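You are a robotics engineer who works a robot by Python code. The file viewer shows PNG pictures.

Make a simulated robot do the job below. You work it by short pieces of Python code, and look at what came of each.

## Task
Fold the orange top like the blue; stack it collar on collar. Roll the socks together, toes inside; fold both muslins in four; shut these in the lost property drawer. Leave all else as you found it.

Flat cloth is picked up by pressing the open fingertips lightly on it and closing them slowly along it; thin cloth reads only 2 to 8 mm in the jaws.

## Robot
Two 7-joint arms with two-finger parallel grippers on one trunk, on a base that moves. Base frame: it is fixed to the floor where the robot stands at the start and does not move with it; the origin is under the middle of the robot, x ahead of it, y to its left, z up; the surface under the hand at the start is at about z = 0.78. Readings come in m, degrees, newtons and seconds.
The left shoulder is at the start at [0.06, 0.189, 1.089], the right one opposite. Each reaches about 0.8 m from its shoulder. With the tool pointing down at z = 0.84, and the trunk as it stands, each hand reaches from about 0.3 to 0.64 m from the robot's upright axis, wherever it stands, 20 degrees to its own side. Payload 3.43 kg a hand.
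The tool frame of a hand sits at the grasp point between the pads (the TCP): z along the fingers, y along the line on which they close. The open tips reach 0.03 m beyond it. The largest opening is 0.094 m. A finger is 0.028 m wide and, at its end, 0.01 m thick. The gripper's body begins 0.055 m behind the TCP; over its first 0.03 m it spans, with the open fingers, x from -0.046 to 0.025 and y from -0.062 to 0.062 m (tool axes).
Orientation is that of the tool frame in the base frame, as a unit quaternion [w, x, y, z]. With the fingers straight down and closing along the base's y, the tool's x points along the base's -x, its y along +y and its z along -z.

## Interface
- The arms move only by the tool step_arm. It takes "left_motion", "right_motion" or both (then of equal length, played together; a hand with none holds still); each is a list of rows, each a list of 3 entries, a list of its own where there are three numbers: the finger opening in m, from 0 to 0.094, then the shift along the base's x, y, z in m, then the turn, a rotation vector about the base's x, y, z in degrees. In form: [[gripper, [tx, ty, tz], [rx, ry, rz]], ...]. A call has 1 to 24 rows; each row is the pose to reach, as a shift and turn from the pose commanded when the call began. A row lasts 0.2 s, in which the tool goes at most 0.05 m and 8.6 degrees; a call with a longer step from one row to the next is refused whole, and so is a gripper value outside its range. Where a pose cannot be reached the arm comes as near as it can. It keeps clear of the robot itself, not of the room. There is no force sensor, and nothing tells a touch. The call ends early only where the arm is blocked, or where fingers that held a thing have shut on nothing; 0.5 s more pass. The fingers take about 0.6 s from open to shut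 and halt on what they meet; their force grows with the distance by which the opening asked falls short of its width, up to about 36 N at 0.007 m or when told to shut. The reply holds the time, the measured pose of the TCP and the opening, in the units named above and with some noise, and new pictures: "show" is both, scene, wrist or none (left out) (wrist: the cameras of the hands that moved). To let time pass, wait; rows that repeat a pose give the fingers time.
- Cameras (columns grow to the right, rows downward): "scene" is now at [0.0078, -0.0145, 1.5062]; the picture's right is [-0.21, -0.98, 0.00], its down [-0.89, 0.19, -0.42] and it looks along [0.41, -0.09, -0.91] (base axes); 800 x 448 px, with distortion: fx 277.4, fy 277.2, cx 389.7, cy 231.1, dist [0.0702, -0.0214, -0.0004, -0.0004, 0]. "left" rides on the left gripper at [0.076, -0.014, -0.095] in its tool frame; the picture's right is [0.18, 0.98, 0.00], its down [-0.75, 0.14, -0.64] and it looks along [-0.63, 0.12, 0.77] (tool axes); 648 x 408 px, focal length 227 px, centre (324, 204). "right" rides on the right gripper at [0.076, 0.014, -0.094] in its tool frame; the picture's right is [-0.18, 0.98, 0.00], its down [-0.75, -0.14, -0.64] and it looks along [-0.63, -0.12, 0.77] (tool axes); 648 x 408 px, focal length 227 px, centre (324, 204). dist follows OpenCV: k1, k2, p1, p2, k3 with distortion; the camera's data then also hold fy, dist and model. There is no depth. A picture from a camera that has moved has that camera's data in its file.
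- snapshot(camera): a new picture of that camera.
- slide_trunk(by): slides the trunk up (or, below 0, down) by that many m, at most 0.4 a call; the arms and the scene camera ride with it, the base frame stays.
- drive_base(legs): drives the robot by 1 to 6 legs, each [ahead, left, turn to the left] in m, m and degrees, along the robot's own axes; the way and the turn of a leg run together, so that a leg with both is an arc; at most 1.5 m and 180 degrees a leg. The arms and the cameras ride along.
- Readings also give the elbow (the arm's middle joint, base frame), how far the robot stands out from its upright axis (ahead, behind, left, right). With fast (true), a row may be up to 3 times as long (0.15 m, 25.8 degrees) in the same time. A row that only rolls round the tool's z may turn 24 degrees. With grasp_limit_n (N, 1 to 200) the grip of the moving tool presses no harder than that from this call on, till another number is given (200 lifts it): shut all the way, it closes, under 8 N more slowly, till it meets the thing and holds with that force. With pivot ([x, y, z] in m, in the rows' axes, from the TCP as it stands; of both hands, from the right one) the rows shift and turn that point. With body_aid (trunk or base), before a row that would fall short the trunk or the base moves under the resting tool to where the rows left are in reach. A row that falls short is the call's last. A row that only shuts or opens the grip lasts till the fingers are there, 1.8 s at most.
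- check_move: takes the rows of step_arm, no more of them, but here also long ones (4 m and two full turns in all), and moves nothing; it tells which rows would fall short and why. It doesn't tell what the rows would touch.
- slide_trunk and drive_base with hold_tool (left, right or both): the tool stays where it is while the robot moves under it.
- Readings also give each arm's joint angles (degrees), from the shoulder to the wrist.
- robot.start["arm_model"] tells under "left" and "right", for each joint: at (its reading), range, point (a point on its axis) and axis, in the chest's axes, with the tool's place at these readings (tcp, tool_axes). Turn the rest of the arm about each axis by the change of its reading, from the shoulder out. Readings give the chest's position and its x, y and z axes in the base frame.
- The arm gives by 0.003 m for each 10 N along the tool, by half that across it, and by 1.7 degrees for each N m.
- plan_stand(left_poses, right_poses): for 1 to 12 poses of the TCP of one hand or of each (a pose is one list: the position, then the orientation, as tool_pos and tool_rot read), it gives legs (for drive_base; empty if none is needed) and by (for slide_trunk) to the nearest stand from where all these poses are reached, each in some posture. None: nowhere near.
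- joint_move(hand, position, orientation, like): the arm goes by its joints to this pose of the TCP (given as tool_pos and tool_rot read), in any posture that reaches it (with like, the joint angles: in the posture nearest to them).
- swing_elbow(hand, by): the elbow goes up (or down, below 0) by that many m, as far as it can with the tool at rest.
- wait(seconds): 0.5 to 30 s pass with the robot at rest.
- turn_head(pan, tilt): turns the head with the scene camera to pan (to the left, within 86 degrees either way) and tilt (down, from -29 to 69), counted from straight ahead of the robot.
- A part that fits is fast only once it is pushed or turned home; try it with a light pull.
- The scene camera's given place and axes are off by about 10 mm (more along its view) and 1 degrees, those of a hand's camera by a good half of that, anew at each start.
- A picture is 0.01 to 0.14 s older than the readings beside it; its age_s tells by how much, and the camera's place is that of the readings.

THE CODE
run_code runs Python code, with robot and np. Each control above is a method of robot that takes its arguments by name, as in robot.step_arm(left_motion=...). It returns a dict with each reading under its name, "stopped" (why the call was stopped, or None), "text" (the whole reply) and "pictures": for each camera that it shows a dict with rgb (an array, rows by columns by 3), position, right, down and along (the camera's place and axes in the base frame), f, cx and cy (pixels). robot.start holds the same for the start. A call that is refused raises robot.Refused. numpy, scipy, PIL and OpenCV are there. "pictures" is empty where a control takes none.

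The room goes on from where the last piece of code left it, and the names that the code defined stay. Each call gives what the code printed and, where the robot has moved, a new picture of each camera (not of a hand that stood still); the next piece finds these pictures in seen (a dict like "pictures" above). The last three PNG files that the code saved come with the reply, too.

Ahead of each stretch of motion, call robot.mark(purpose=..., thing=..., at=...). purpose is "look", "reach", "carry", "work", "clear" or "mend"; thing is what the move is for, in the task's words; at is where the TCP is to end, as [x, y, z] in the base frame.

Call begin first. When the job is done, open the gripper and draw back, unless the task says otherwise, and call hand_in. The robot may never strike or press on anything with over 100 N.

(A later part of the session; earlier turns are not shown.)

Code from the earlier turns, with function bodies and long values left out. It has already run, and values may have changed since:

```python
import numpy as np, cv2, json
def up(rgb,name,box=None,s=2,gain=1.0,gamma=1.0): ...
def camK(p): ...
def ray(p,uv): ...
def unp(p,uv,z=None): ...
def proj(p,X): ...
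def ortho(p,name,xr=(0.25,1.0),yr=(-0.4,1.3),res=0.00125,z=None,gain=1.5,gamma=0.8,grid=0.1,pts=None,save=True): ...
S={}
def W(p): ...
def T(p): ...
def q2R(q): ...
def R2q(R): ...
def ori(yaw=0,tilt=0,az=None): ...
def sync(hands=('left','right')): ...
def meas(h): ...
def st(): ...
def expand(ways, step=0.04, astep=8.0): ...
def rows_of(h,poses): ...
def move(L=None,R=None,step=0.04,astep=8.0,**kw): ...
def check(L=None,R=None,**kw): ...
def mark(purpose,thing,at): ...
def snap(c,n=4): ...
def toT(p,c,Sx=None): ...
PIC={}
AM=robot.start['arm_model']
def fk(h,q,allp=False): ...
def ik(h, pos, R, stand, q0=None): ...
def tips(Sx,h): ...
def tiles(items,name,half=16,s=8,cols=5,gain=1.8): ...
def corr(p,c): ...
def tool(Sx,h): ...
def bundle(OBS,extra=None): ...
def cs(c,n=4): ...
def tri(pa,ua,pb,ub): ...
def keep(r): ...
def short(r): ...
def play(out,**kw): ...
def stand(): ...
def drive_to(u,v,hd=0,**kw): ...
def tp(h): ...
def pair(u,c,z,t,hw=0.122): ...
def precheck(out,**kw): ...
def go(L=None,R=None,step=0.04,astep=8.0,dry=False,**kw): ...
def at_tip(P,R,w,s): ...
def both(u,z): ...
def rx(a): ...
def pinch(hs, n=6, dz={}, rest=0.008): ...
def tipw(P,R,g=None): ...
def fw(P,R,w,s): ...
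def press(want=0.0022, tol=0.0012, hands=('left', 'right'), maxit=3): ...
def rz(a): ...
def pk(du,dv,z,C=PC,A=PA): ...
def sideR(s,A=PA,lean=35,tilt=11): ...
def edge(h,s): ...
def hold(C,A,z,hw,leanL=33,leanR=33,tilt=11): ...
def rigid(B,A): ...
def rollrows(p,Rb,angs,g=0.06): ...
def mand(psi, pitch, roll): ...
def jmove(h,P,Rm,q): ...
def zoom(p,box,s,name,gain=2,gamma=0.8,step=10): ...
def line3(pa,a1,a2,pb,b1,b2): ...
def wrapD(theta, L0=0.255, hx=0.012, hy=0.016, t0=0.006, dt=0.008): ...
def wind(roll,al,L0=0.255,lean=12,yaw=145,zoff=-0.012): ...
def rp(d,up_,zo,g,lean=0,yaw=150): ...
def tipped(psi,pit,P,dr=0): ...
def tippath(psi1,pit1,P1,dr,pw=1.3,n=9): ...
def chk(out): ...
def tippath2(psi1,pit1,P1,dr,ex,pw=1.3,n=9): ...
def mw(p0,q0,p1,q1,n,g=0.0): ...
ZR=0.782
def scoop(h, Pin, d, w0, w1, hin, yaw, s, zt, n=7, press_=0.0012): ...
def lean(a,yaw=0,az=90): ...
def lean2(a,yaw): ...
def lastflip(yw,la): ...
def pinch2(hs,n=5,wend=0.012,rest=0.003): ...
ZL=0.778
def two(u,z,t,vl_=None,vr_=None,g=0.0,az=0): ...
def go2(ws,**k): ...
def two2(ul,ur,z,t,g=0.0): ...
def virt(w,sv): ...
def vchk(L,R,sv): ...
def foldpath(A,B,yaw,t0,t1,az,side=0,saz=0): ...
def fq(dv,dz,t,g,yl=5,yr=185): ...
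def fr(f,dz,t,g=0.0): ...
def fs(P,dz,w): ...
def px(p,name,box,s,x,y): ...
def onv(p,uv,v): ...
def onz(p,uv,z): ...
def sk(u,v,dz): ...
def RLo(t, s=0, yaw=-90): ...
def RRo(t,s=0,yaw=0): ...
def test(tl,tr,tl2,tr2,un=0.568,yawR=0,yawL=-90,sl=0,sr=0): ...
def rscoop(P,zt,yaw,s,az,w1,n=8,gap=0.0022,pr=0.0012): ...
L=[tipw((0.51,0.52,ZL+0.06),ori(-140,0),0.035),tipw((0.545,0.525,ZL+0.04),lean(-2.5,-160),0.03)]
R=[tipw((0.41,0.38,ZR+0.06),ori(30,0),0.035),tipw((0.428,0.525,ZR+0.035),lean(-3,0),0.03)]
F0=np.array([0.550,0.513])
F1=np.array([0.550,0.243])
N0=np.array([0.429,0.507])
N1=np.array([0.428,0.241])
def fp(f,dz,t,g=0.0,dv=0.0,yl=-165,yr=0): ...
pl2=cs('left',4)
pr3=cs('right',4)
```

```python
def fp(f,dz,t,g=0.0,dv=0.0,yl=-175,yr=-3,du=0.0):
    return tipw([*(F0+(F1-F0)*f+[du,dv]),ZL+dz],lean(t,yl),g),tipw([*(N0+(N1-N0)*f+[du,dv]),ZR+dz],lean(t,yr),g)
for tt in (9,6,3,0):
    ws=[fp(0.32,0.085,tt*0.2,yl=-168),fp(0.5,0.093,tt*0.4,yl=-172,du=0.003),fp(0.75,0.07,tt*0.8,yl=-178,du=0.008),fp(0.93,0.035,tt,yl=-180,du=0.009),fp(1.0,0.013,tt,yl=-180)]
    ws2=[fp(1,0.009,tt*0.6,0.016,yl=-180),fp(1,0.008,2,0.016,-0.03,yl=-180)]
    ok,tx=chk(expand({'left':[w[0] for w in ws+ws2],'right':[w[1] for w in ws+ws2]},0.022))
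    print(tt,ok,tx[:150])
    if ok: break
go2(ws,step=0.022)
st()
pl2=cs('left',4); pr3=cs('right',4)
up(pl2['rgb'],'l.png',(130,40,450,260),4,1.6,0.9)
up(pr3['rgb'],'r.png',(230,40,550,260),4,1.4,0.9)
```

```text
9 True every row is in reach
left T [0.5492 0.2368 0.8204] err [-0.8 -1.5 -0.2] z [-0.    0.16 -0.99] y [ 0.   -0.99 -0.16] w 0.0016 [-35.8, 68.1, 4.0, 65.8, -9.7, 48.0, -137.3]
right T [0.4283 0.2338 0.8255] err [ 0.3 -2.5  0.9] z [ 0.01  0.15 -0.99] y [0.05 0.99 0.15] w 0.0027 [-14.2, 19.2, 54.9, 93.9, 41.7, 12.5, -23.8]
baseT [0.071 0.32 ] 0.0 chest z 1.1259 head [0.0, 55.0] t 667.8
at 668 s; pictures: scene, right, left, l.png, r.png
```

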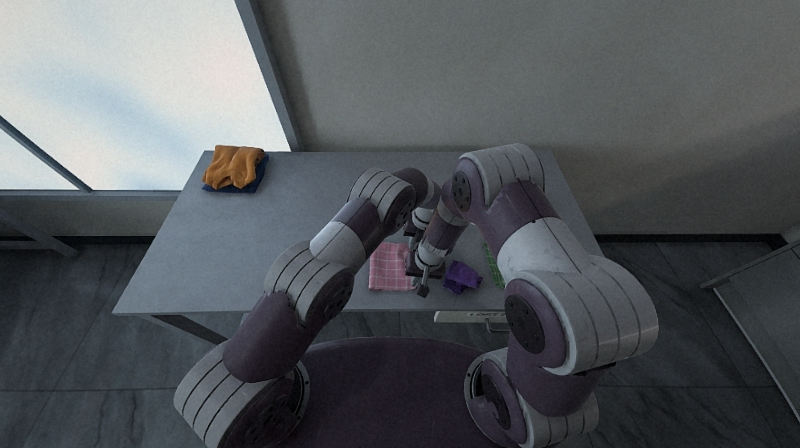

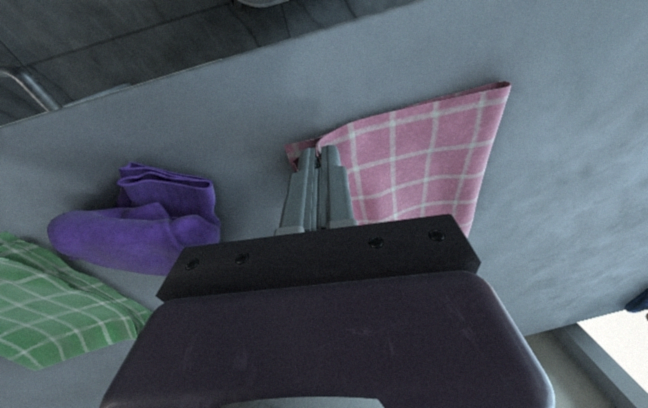

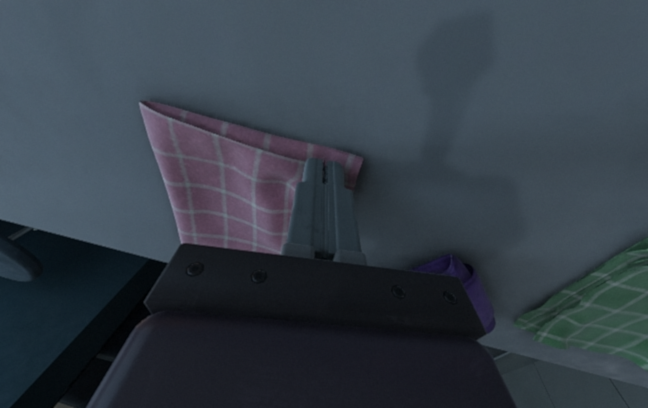

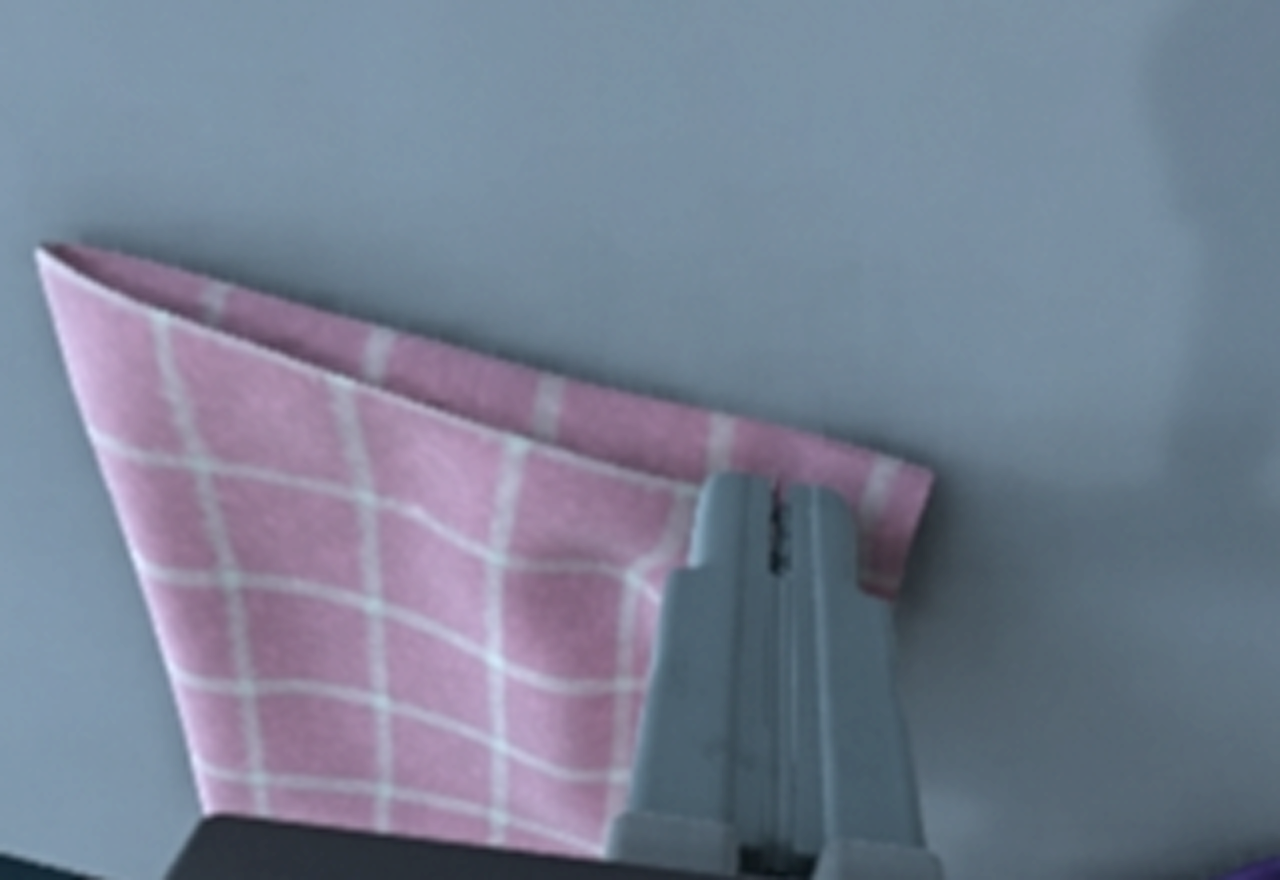

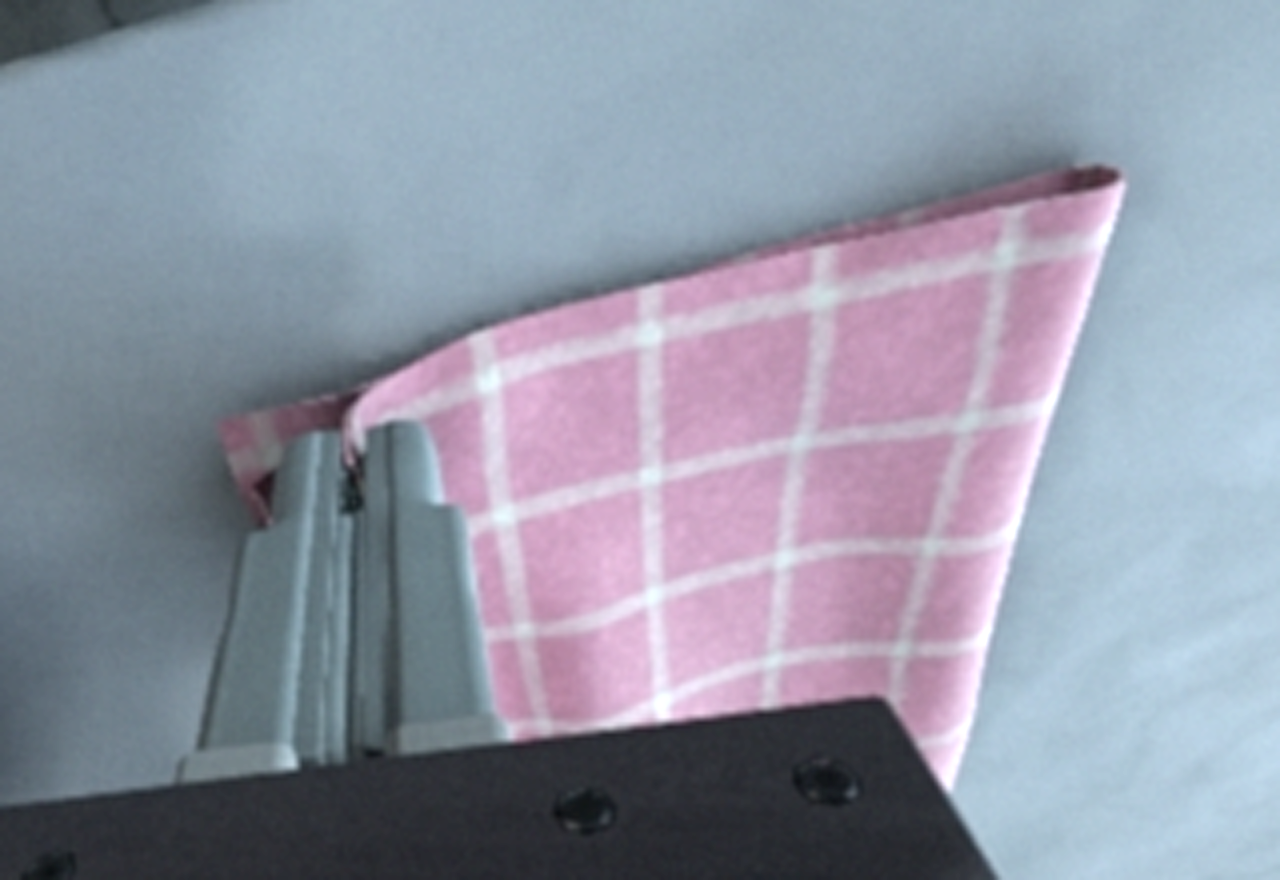

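```python
mark('clear','pink muslin',(0.43,0.22,0.88))
go2([fp(1,0.011,7,0.0,-0.004,yl=-180),fp(1,0.011,4,0.018,-0.006,yl=-180),fp(1,0.010,2,0.018,-0.020,yl=-180),fp(1,0.010,2,0.018,-0.034,yl=-180),fp(1,0.04,2,0.018,-0.035,yl=-180)],step=0.015)
go(L=[tipw((0.53,0.30,ZL+0.08),ori(-150,0),0.03)],R=[tipw((0.44,0.22,ZR+0.07),ori(10,0),0.03)],step=0.03)
st()
pl2=cs('left',6); pr3=cs('right',6)
ortho(pl2,'lo.png',xr=(0.38,0.60),yr=(0.18,0.42),res=0.0003,z=ZL+0.004,grid=0.02,gain=1.4)
ortho(pr3,'ro.png',xr=(0.38,0.60),yr=(0.18,0.42),res=0.0003,z=ZR+0.004,grid=0.02,gain=1.3)
up(pr3['rgb'],'r.png',(230,60,500,260),4,1.4,0.9)
```

```text
left T [0.5297 0.2993 0.8877] err [-0.3 -0.7 -0.3] z [ 0.  0. -1.] y [ 0.5  -0.87  0.  ] w 0.0297 [-27.5, 43.7, 15.5, 85.6, -0.2, 34.9, -122.5]
right T [0.4398 0.2196 0.8829] err [-0.2 -0.4  0.9] z [-0. -0. -1.] y [-0.18  0.98 -0.  ] w 0.0297 [-16.6, 30.3, 19.0, 116.8, -1.2, 13.9, 7.6]
baseT [0.071 0.32 ] 0.0 chest z 1.1284 head [0.0, 55.0] t 671.6
at 672 s; pictures: scene, right, left, lo.png, ro.png, r.png
```

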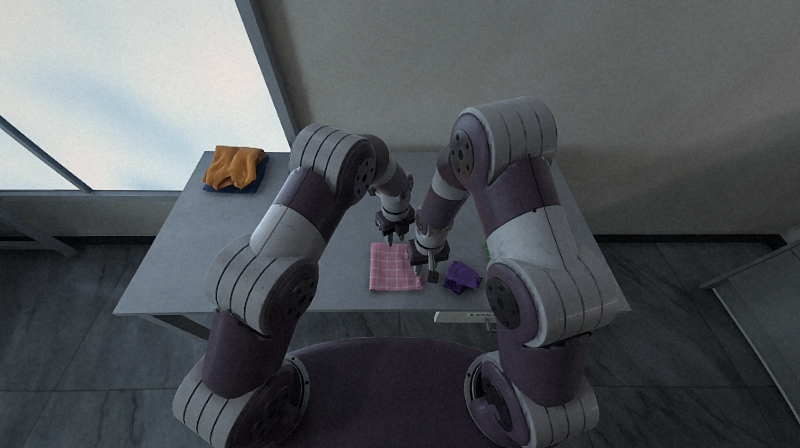

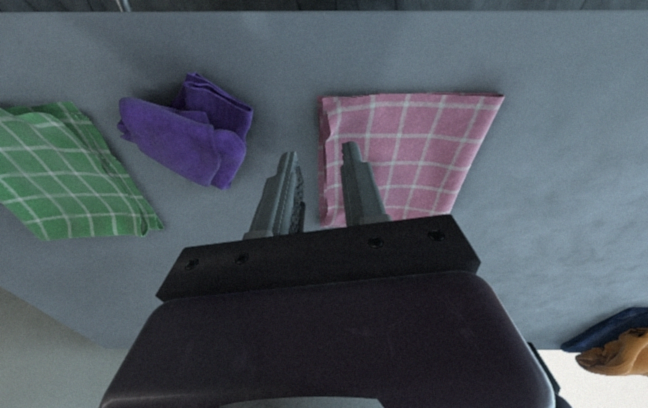

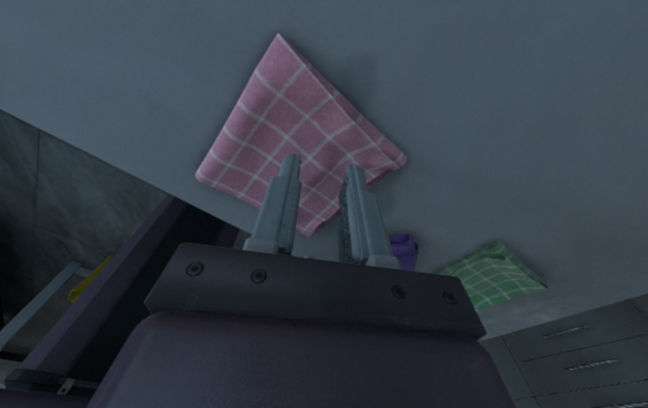

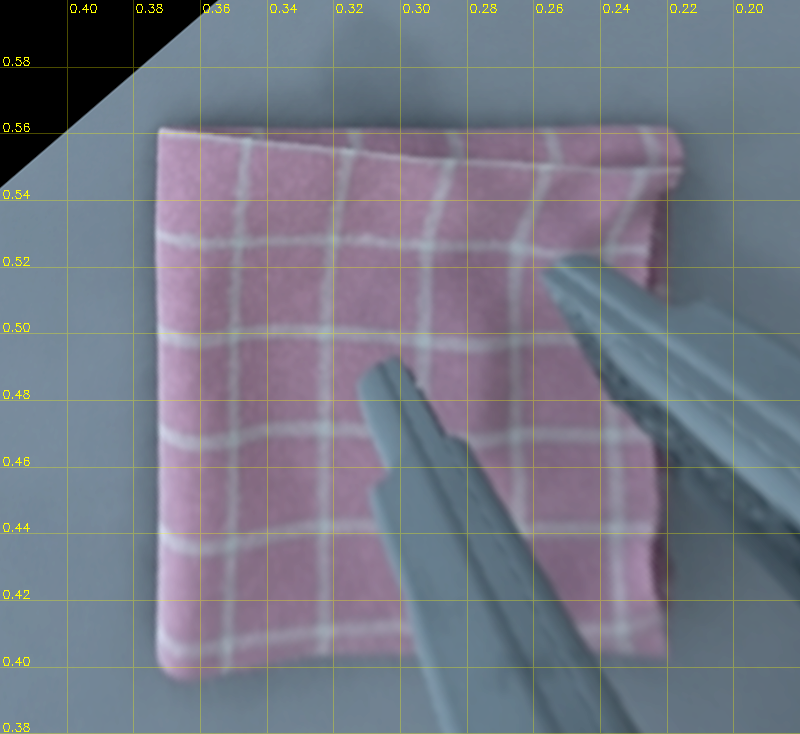

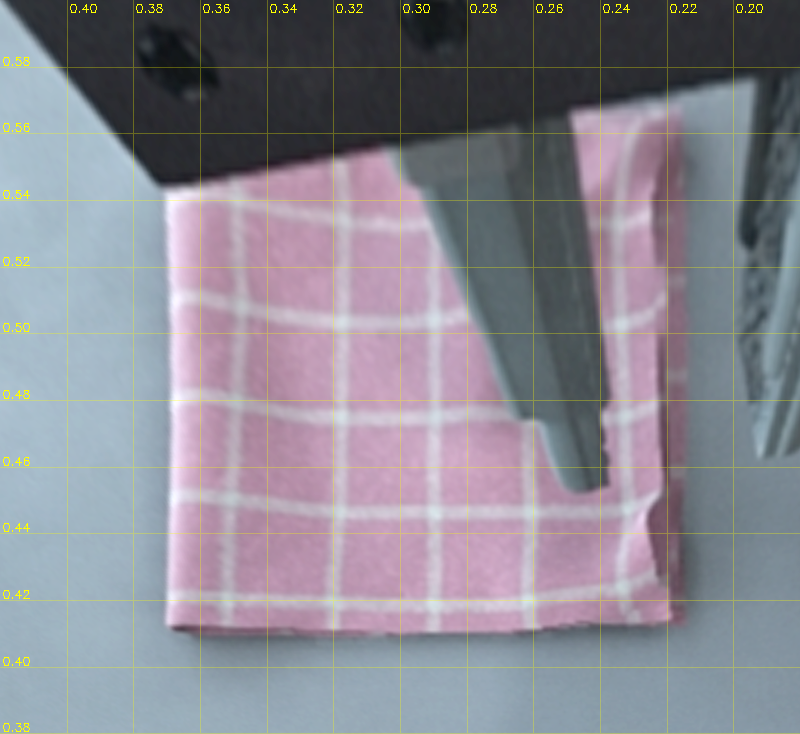

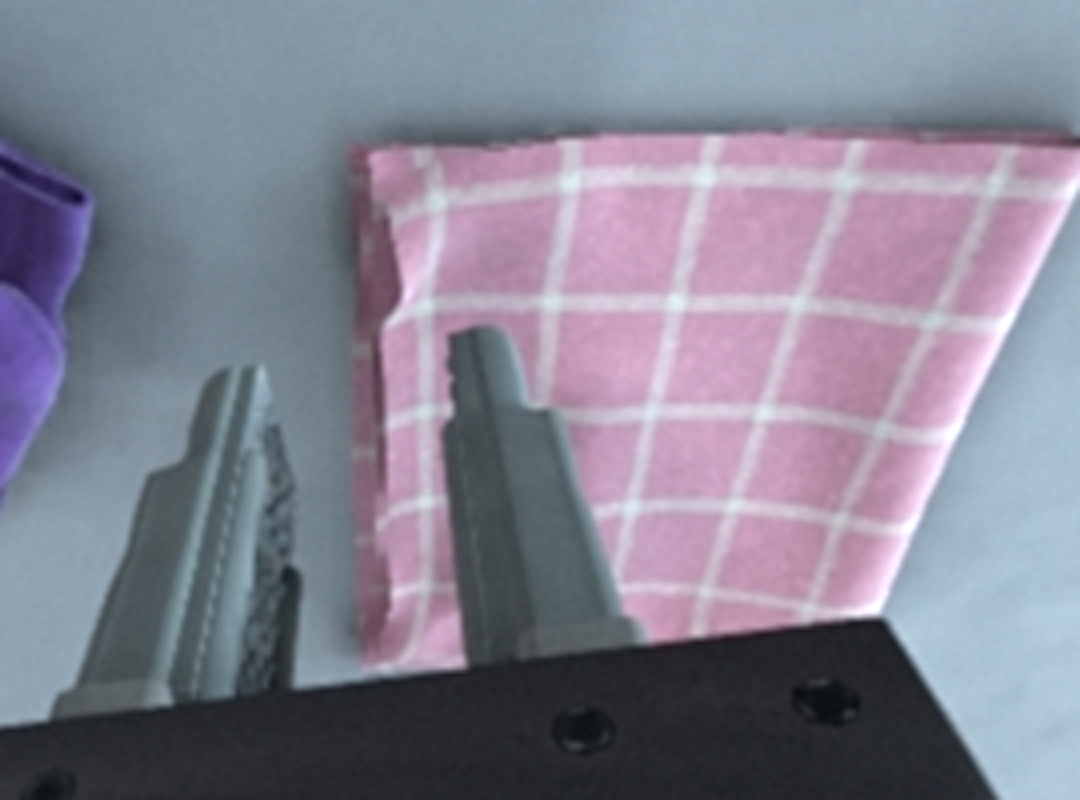

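```python
import inspect
st()
ps=cs('scene',4)
up(ps['rgb'],'a.png',s=2,gain=1.3)
ortho(ps,'b.png',xr=(0.25,0.75),yr=(-0.4,0.6),res=0.001)
```

```text
left T [0.5297 0.2993 0.8877] err [-0.3 -0.7 -0.3] z [ 0.  0. -1.] y [ 0.5  -0.87  0.  ] w 0.0297 [-27.5, 43.7, 15.5, 85.6, -0.2, 34.9, -122.5]
right T [0.4398 0.2196 0.8829] err [-0.2 -0.4  0.9] z [-0. -0. -1.] y [-0.18  0.98 -0.  ] w 0.0297 [-16.6, 30.3, 19.0, 116.8, -1.2, 13.9, 7.6]
baseT [0.071 0.32 ] 0.0 chest z 1.1284 head [0.0, 55.0] t 671.6
at 672 s; pictures: a.png, b.png
```

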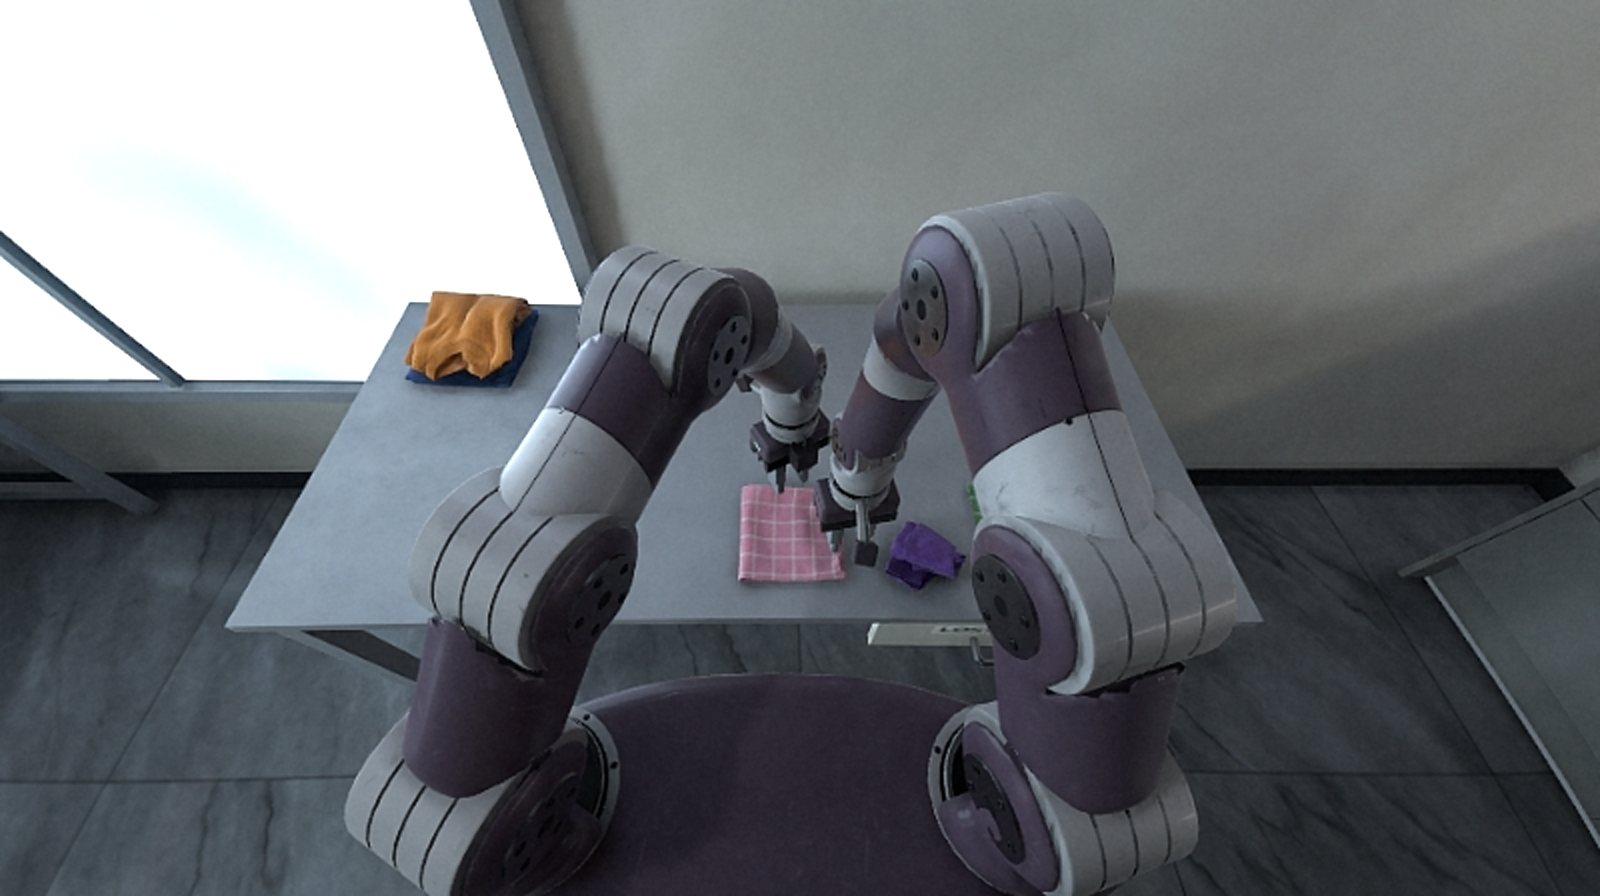

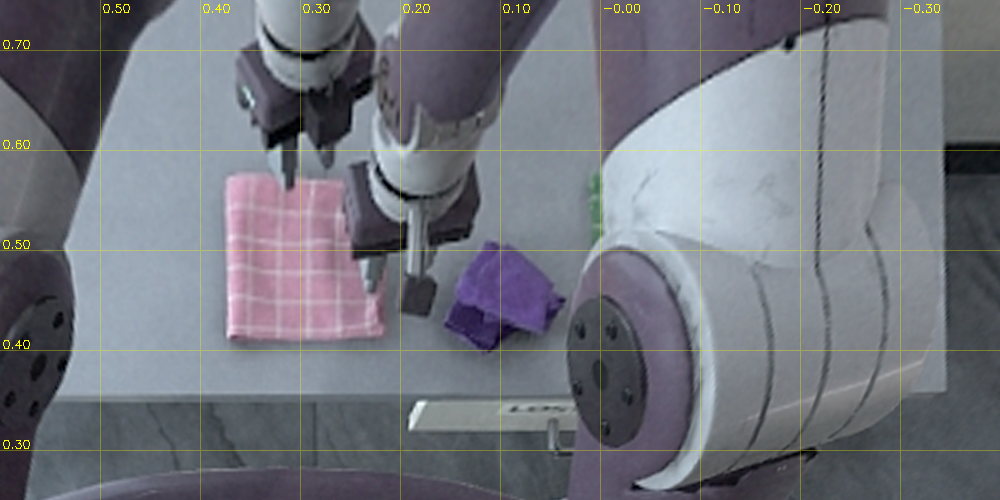

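```python
print(type(PIC), len(PIC))
for k,p in list(PIC.items()):
    try:
        if np.asarray(p['rgb']).shape[1]==800: print(k,np.round(p['position'],2),np.round(p['along'],2))
    except Exception as e: pass
print({k:v for k,v in S.items() if 'stand' in k or 'out' in k})
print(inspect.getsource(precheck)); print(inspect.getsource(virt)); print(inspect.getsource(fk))
print(AM['right']['range'], AM['right']['point'], AM['right']['tcp'])
```

```text
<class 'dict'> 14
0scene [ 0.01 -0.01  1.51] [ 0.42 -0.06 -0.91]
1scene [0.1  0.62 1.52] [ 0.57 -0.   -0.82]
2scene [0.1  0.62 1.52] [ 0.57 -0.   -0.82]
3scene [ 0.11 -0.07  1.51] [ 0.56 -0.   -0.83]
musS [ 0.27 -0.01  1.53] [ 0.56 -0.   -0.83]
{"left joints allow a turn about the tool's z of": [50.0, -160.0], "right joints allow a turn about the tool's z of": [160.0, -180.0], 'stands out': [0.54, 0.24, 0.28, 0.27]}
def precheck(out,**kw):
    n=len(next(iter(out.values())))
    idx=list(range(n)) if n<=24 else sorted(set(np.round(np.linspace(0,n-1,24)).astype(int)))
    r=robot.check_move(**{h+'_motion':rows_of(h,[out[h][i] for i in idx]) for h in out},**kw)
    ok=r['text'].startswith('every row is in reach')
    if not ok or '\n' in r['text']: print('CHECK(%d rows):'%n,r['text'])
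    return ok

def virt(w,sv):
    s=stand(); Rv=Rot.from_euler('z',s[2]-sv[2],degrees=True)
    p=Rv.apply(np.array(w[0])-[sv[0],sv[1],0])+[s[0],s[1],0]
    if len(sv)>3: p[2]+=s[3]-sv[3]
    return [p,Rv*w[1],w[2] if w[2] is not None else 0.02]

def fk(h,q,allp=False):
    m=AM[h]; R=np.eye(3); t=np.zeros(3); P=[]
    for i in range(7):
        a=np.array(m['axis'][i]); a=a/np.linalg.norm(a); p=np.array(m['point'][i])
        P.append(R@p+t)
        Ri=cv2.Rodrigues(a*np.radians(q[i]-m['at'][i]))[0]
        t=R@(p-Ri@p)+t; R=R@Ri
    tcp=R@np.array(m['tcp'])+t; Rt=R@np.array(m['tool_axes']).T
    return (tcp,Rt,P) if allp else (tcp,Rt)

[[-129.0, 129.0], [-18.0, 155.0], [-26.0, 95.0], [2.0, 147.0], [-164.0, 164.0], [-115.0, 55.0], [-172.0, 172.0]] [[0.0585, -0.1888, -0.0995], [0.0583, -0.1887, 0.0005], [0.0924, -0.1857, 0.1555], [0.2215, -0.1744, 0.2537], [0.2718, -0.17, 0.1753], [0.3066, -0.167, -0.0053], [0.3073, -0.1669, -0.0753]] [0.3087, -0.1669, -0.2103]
at 672 s; pictures: none, as the robot has not moved
```

```python
up(PIC['0scene']['rgb'],'a.png',s=2,gain=1.3)
up(PIC['3scene']['rgb'],'b.png',s=2,gain=1.3)
up(PIC['0scene']['rgb'],'c.png',box=(260,150,480,290),s=6,gain=1.5)
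print(list(PIC.keys()))
print(AM['right']['axis'],AM['right']['at'])
```

```text
['0scene', '0right', '0left', '1scene', '1left', '1right', '2left', '2scene', '3scene', 'pinkL', 'greenR', 'musS', 'pk1L', 'pk1R']
[[0.0016, -0.0001, -1.0], [-0.0874, 0.9962, -0.0002], [-0.0874, 0.9962, -0.0002], [-0.0874, 0.9962, -0.0002], [0.1893, 0.0164, -0.9818], [-0.0886, 0.9961, -0.0004], [0.0106, 0.0005, -0.9999]] [-5.01, 12.55, 28.07, 128.52, -0.07, 10.35, 5.21]
at 672 s; pictures: a.png, b.png, c.png
```

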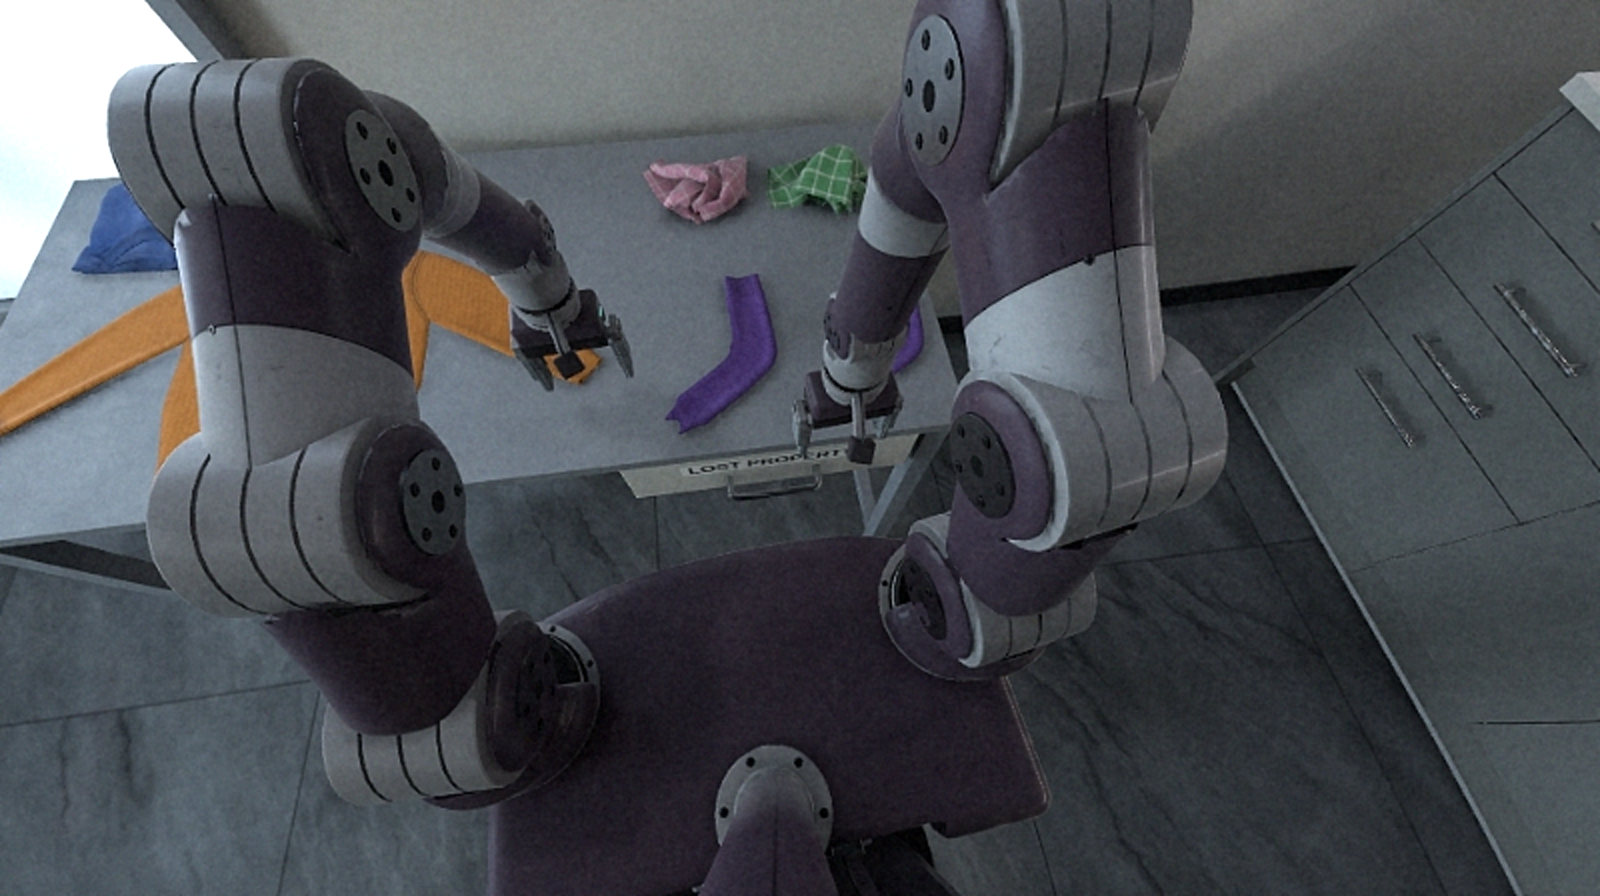

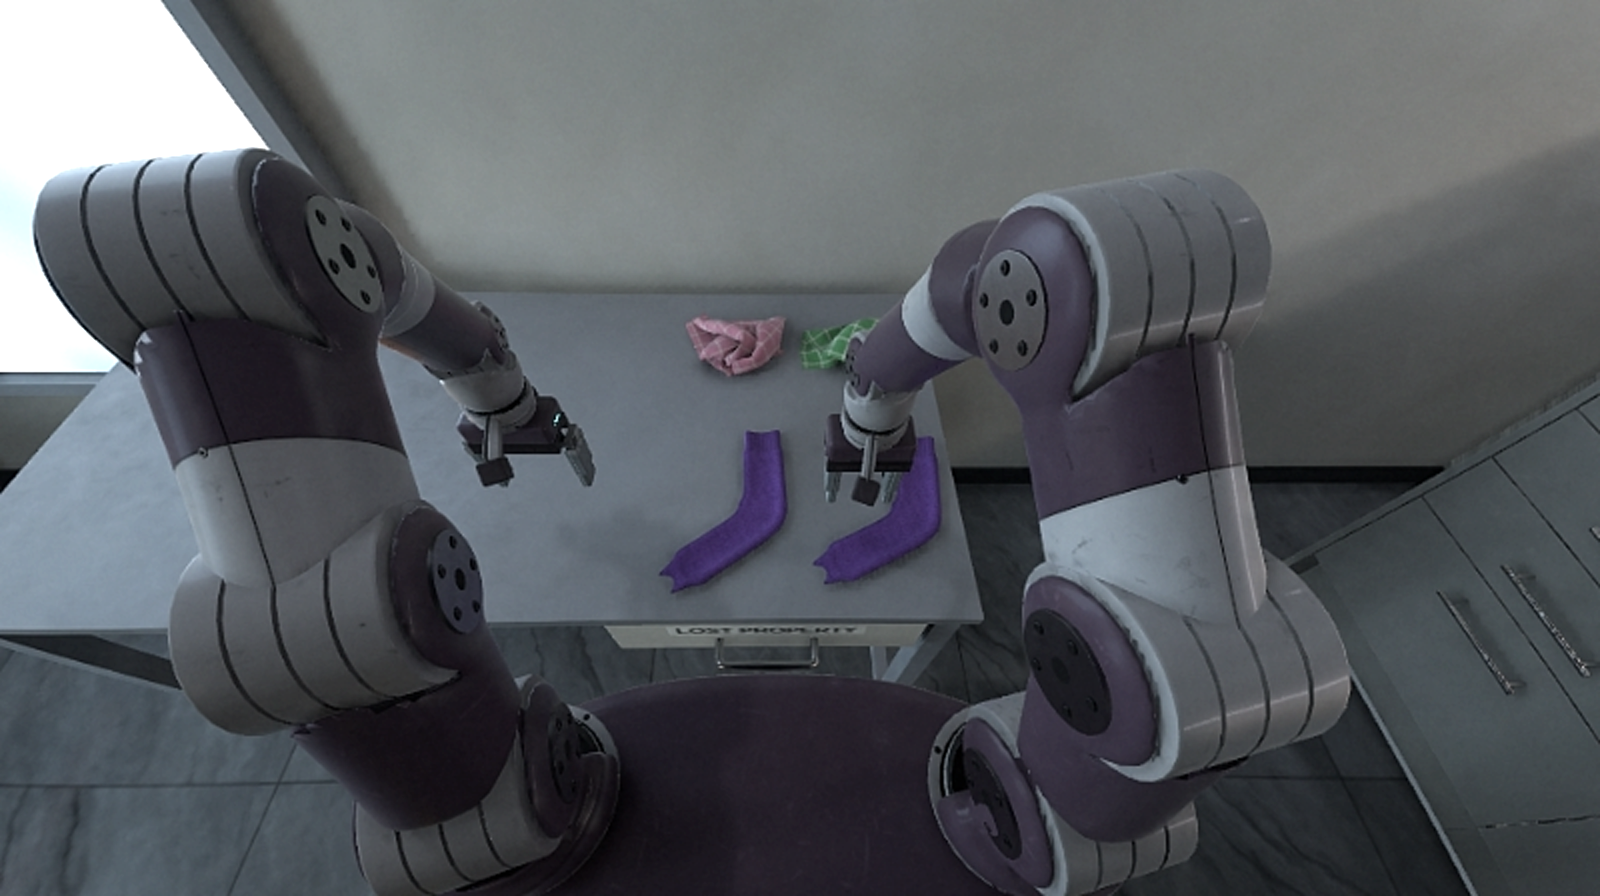

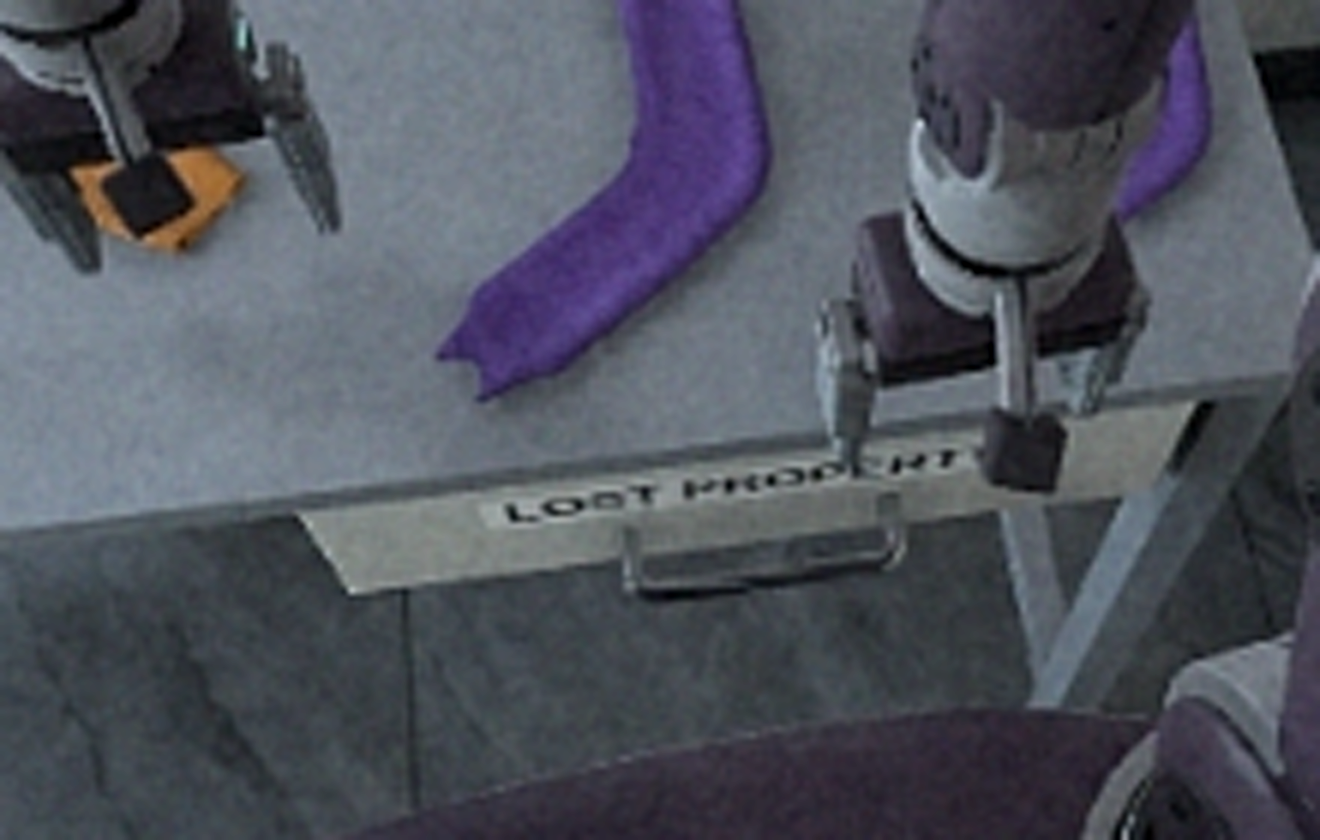

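```python
pl=cs('left',3); up(pl['rgb'],'a.png',s=2,gain=1.3)
for th in (50,60):
  Rh=ori(90,th,0)
  for cz in (1.128,1.03):
    for sv in [(-0.15,0.1),(-0.2,0.15),(-0.25,0.1),(-0.3,0.1),(-0.2,0.25)]:
        q=None; res=[]
        for u in (0.31,0.22,0.15,0.10,0.05,0.0):
            q,e,ea=ik('right',[u,-0.054,0.68],Rh,(sv[0],sv[1],0,cz),q)
            res.append('%.0f/%.0f(j4 %d j6 %d)'%(e,ea,q[3],q[5]))
        print(th,cz,sv,res)
```

```text
50 1.128 (-0.15, 0.1) ['0/0(j4 73 j6 -62)', '0/0(j4 81 j6 -77)', '0/0(j4 84 j6 -88)', '0/0(j4 80 j6 -84)', '0/0(j4 84 j6 -43)', '18/6(j4 119 j6 -37)']
50 1.128 (-0.2, 0.15) ['0/0(j4 75 j6 -56)', '0/0(j4 80 j6 -71)', '0/0(j4 85 j6 -83)', '0/0(j4 85 j6 -91)', '0/0(j4 77 j6 -92)', '0/0(j4 72 j6 -97)']
50 1.128 (-0.25, 0.1) ['0/0(j4 78 j6 -49)', '0/0(j4 88 j6 -66)', '0/0(j4 92 j6 -78)', '0/0(j4 94 j6 -86)', '0/0(j4 92 j6 -91)', '0/0(j4 91 j6 -88)']
50 1.128 (-0.3, 0.1) ['0/0(j4 69 j6 -39)', '0/0(j4 77 j6 -55)', '0/0(j4 82 j6 -67)', '0/0(j4 87 j6 -76)', '0/0(j4 90 j6 -84)', '0/0(j4 87 j6 -89)']
50 1.128 (-0.2, 0.25) ['0/0(j4 68 j6 -51)', '0/0(j4 75 j6 -63)', '0/0(j4 72 j6 -67)', '0/0(j4 75 j6 -68)', '0/0(j4 76 j6 -63)', '0/0(j4 76 j6 -51)']
50 1.03 (-0.15, 0.1) ['0/0(j4 104 j6 -66)', '0/0(j4 112 j6 -83)', '0/0(j4 111 j6 -94)', '0/0(j4 108 j6 -90)', '0/0(j4 112 j6 -47)', '18/6(j4 131 j6 -39)']
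50 1.03 (-0.2, 0.15) ['0/0(j4 85 j6 -52)', '0/0(j4 93 j6 -67)', '0/0(j4 100 j6 -80)', '0/0(j4 103 j6 -91)', '0/0(j4 101 j6 -96)', '0/0(j4 94 j6 -101)']
50 1.03 (-0.25, 0.1) ['0/0(j4 90 j6 -48)', '0/0(j4 98 j6 -63)', '0/0(j4 102 j6 -74)', '0/0(j4 103 j6 -81)', '0/0(j4 102 j6 -87)', '0/0(j4 102 j6 -86)']
50 1.03 (-0.3, 0.1) ['0/0(j4 84 j6 -39)', '0/0(j4 96 j6 -55)', '0/0(j4 103 j6 -67)', '0/0(j4 105 j6 -75)', '0/0(j4 107 j6 -84)', '0/0(j4 110 j6 -92)']
50 1.03 (-0.2, 0.25) ['0/0(j4 90 j6 -51)', '0/0(j4 97 j6 -63)', '0/0(j4 99 j6 -69)', '0/0(j4 102 j6 -70)', '0/0(j4 103 j6 -65)', '0/0(j4 101 j6 -52)']
60 1.128 (-0.15, 0.1) ['0/0(j4 68 j6 -74)', '0/0(j4 74 j6 -89)', '0/0(j4 76 j6 -96)', '0/0(j4 77 j6 -78)', '7/2(j4 106 j6 -42)', '27/9(j4 127 j6 -35)']
60 1.128 (-0.2, 0.15) ['0/0(j4 74 j6 -70)', '0/0(j4 82 j6 -86)', '0/0(j4 88 j6 -99)', '0/0(j4 87 j6 -105)', '0/0(j4 86 j6 -92)', '0/0(j4 66 j6 -112)']
60 1.128 (-0.25, 0.1) ['0/0(j4 77 j6 -63)', '0/0(j4 88 j6 -80)', '0/0(j4 91 j6 -91)', '0/0(j4 93 j6 -98)', '0/0(j4 88 j6 -100)', '0/0(j4 88 j6 -81)']
60 1.128 (-0.3, 0.1) ['0/0(j4 67 j6 -52)', '0/0(j4 78 j6 -69)', '0/0(j4 84 j6 -81)', '0/0(j4 89 j6 -90)', '0/0(j4 94 j6 -99)', '0/0(j4 95 j6 -103)']
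60 1.128 (-0.2, 0.25) ['0/0(j4 63 j6 -63)', '0/0(j4 73 j6 -75)', '0/0(j4 76 j6 -79)', '0/0(j4 77 j6 -77)', '0/0(j4 77 j6 -67)', '0/0(j4 77 j6 -54)']
60 1.03 (-0.15, 0.1) ['0/0(j4 99 j6 -80)', '0/0(j4 106 j6 -97)', '0/0(j4 107 j6 -105)', '0/0(j4 103 j6 -83)', '7/2(j4 128 j6 -45)', '27/9(j4 144 j6 -37)']
60 1.03 (-0.2, 0.15) ['0/0(j4 77 j6 -65)', '0/0(j4 89 j6 -82)', '0/0(j4 96 j6 -96)', '0/0(j4 98 j6 -105)', '0/0(j4 95 j6 -92)', '5/1(j4 86 j6 -112)']
60 1.03 (-0.25, 0.1) ['0/0(j4 89 j6 -62)', '0/0(j4 99 j6 -79)', '0/0(j4 106 j6 -92)', '0/0(j4 106 j6 -100)', '0/0(j4 105 j6 -104)', '0/0(j4 106 j6 -84)']
60 1.03 (-0.3, 0.1) ['0/0(j4 84 j6 -54)', '0/0(j4 95 j6 -70)', '0/0(j4 101 j6 -82)', '0/0(j4 104 j6 -91)', '0/0(j4 104 j6 -99)', '0/0(j4 104 j6 -103)']
60 1.03 (-0.2, 0.25) ['0/0(j4 89 j6 -66)', '0/0(j4 99 j6 -78)', '0/0(j4 104 j6 -84)', '0/0(j4 104 j6 -81)', '0/0(j4 104 j6 -70)', '0/0(j4 105 j6 -55)']
at 672 s; pictures: a.png
```

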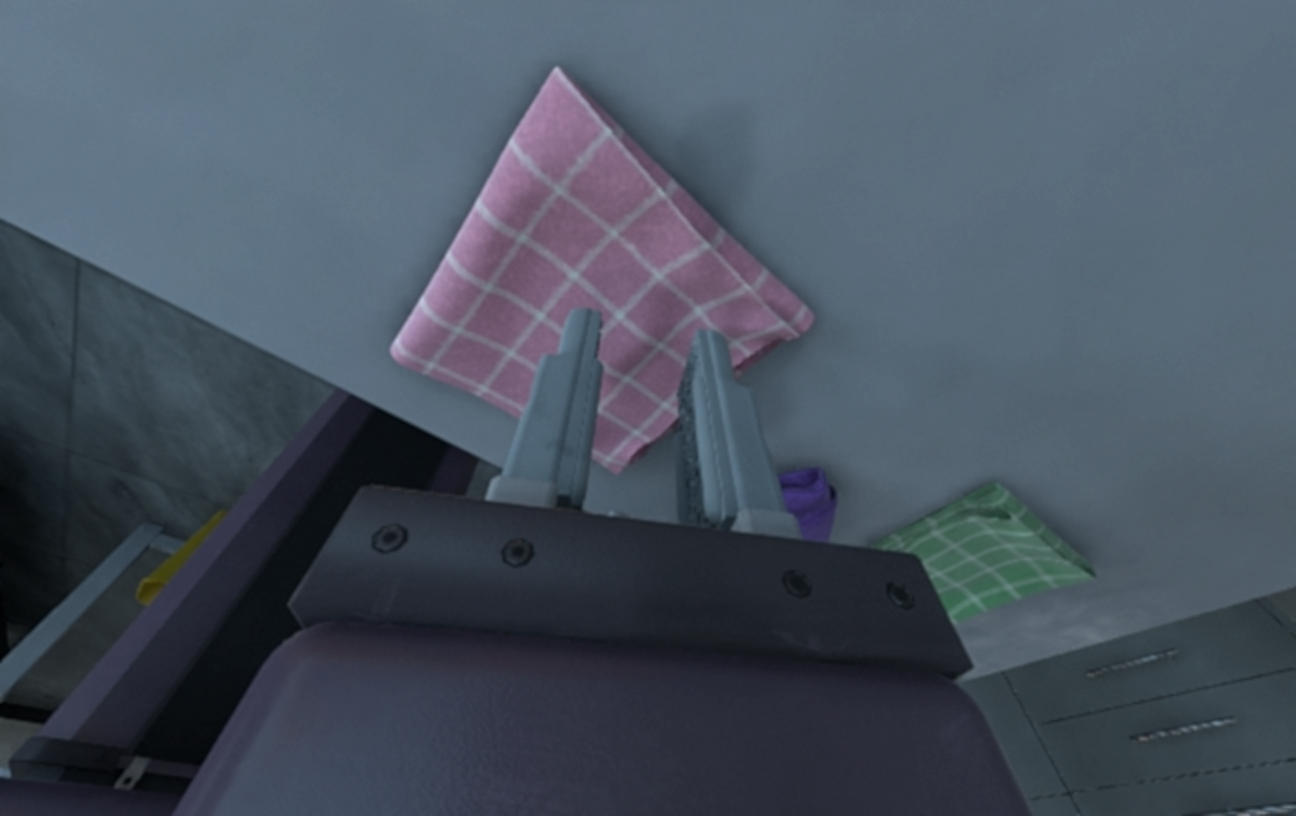

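```python
for uv in [(75,263),(0,340),(5,355),(20,357),(72,295),(110,257),(0,150),(0,250)]:
    o,d=ray(pl,np.array(uv,float)); print(uv,np.round(d[0],2),'floor',np.round(onz(pl,uv,0),2))
up(pl['rgb'],'a.png',box=(0,100,220,408),s=4,gain=2.0)
```

```text
(75, 263) [-0.9   0.19 -0.39] floor [-1.68  0.83  0.  ]
(0, 340) [-0.96  0.2  -0.2 ] floor [-4.15  1.32  0.  ]
(5, 355) [-0.97  0.17 -0.18] floor [-4.84  1.3  -0.  ]
(20, 357) [-0.97  0.14 -0.18] floor [-4.81  1.15  0.  ]
(72, 295) [-0.94  0.14 -0.32] floor [-2.27  0.79  0.  ]
(110, 257) [-0.89  0.13 -0.44] floor [-1.42  0.64  0.  ]
(0, 150) [-0.73  0.44 -0.52] floor [-0.8  1.2 -0. ]
(0, 250) [-0.88  0.32 -0.36] floor [-1.84  1.24 -0.  ]
at 672 s; pictures: a.png
```

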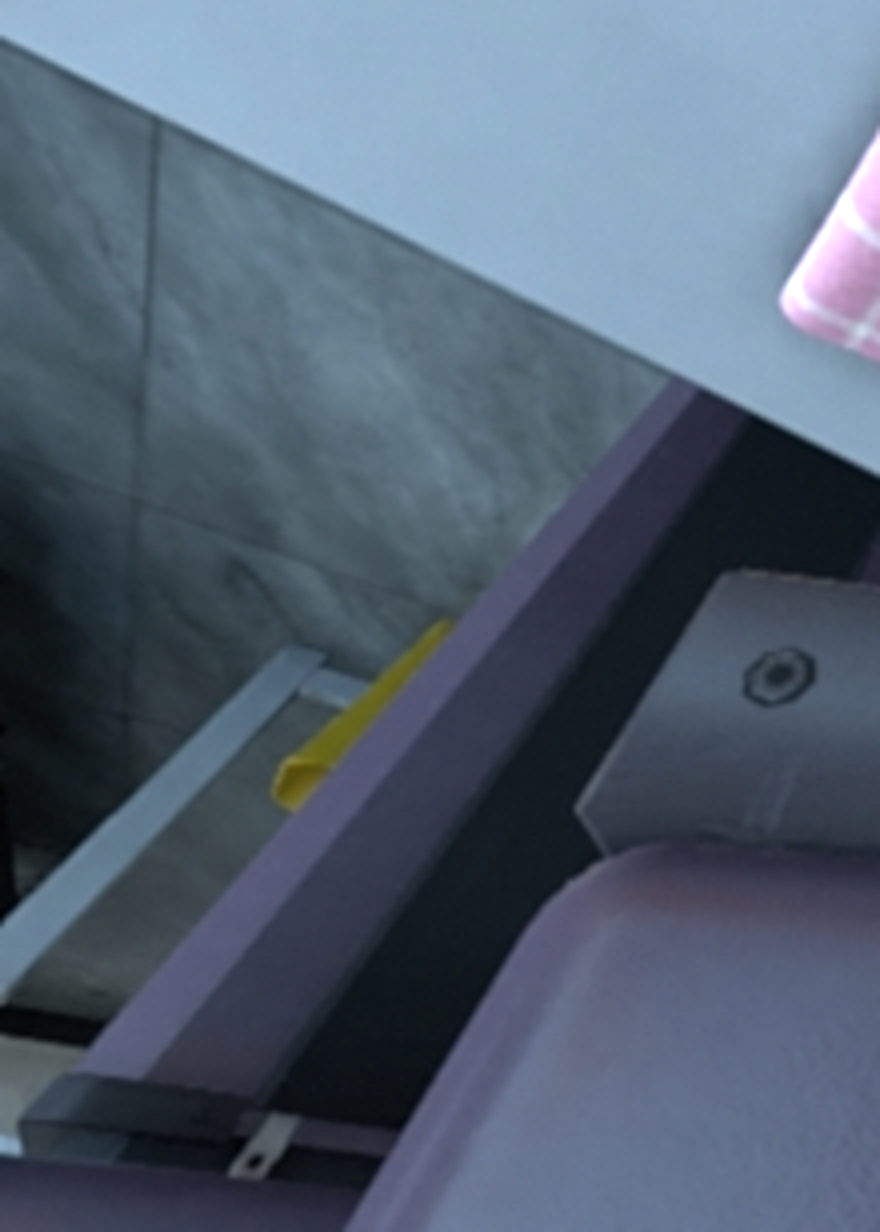

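```python
mark('look','floor behind, before reversing to the lost property drawer',meas('right'))
keep(robot.turn_head(pan=-86,tilt=55))
p=cs('scene',2)
im=np.asarray(p['rgb']).copy()
for (u,v) in [(-0.5,0.4),(-0.5,0.15),(-0.5,-0.15),(-0.25,-0.15),(0,-0.15),(-0.7,-0.15),(-0.7,0.1)]:
    q=proj(p,[u,v,0])[0]; cv2.circle(im,(int(q[0]),int(q[1])),3,(255,0,0),-1)
up(im,'a.png',s=2,gain=1.6)
```

```text
at 674 s; pictures: scene, a.png
```

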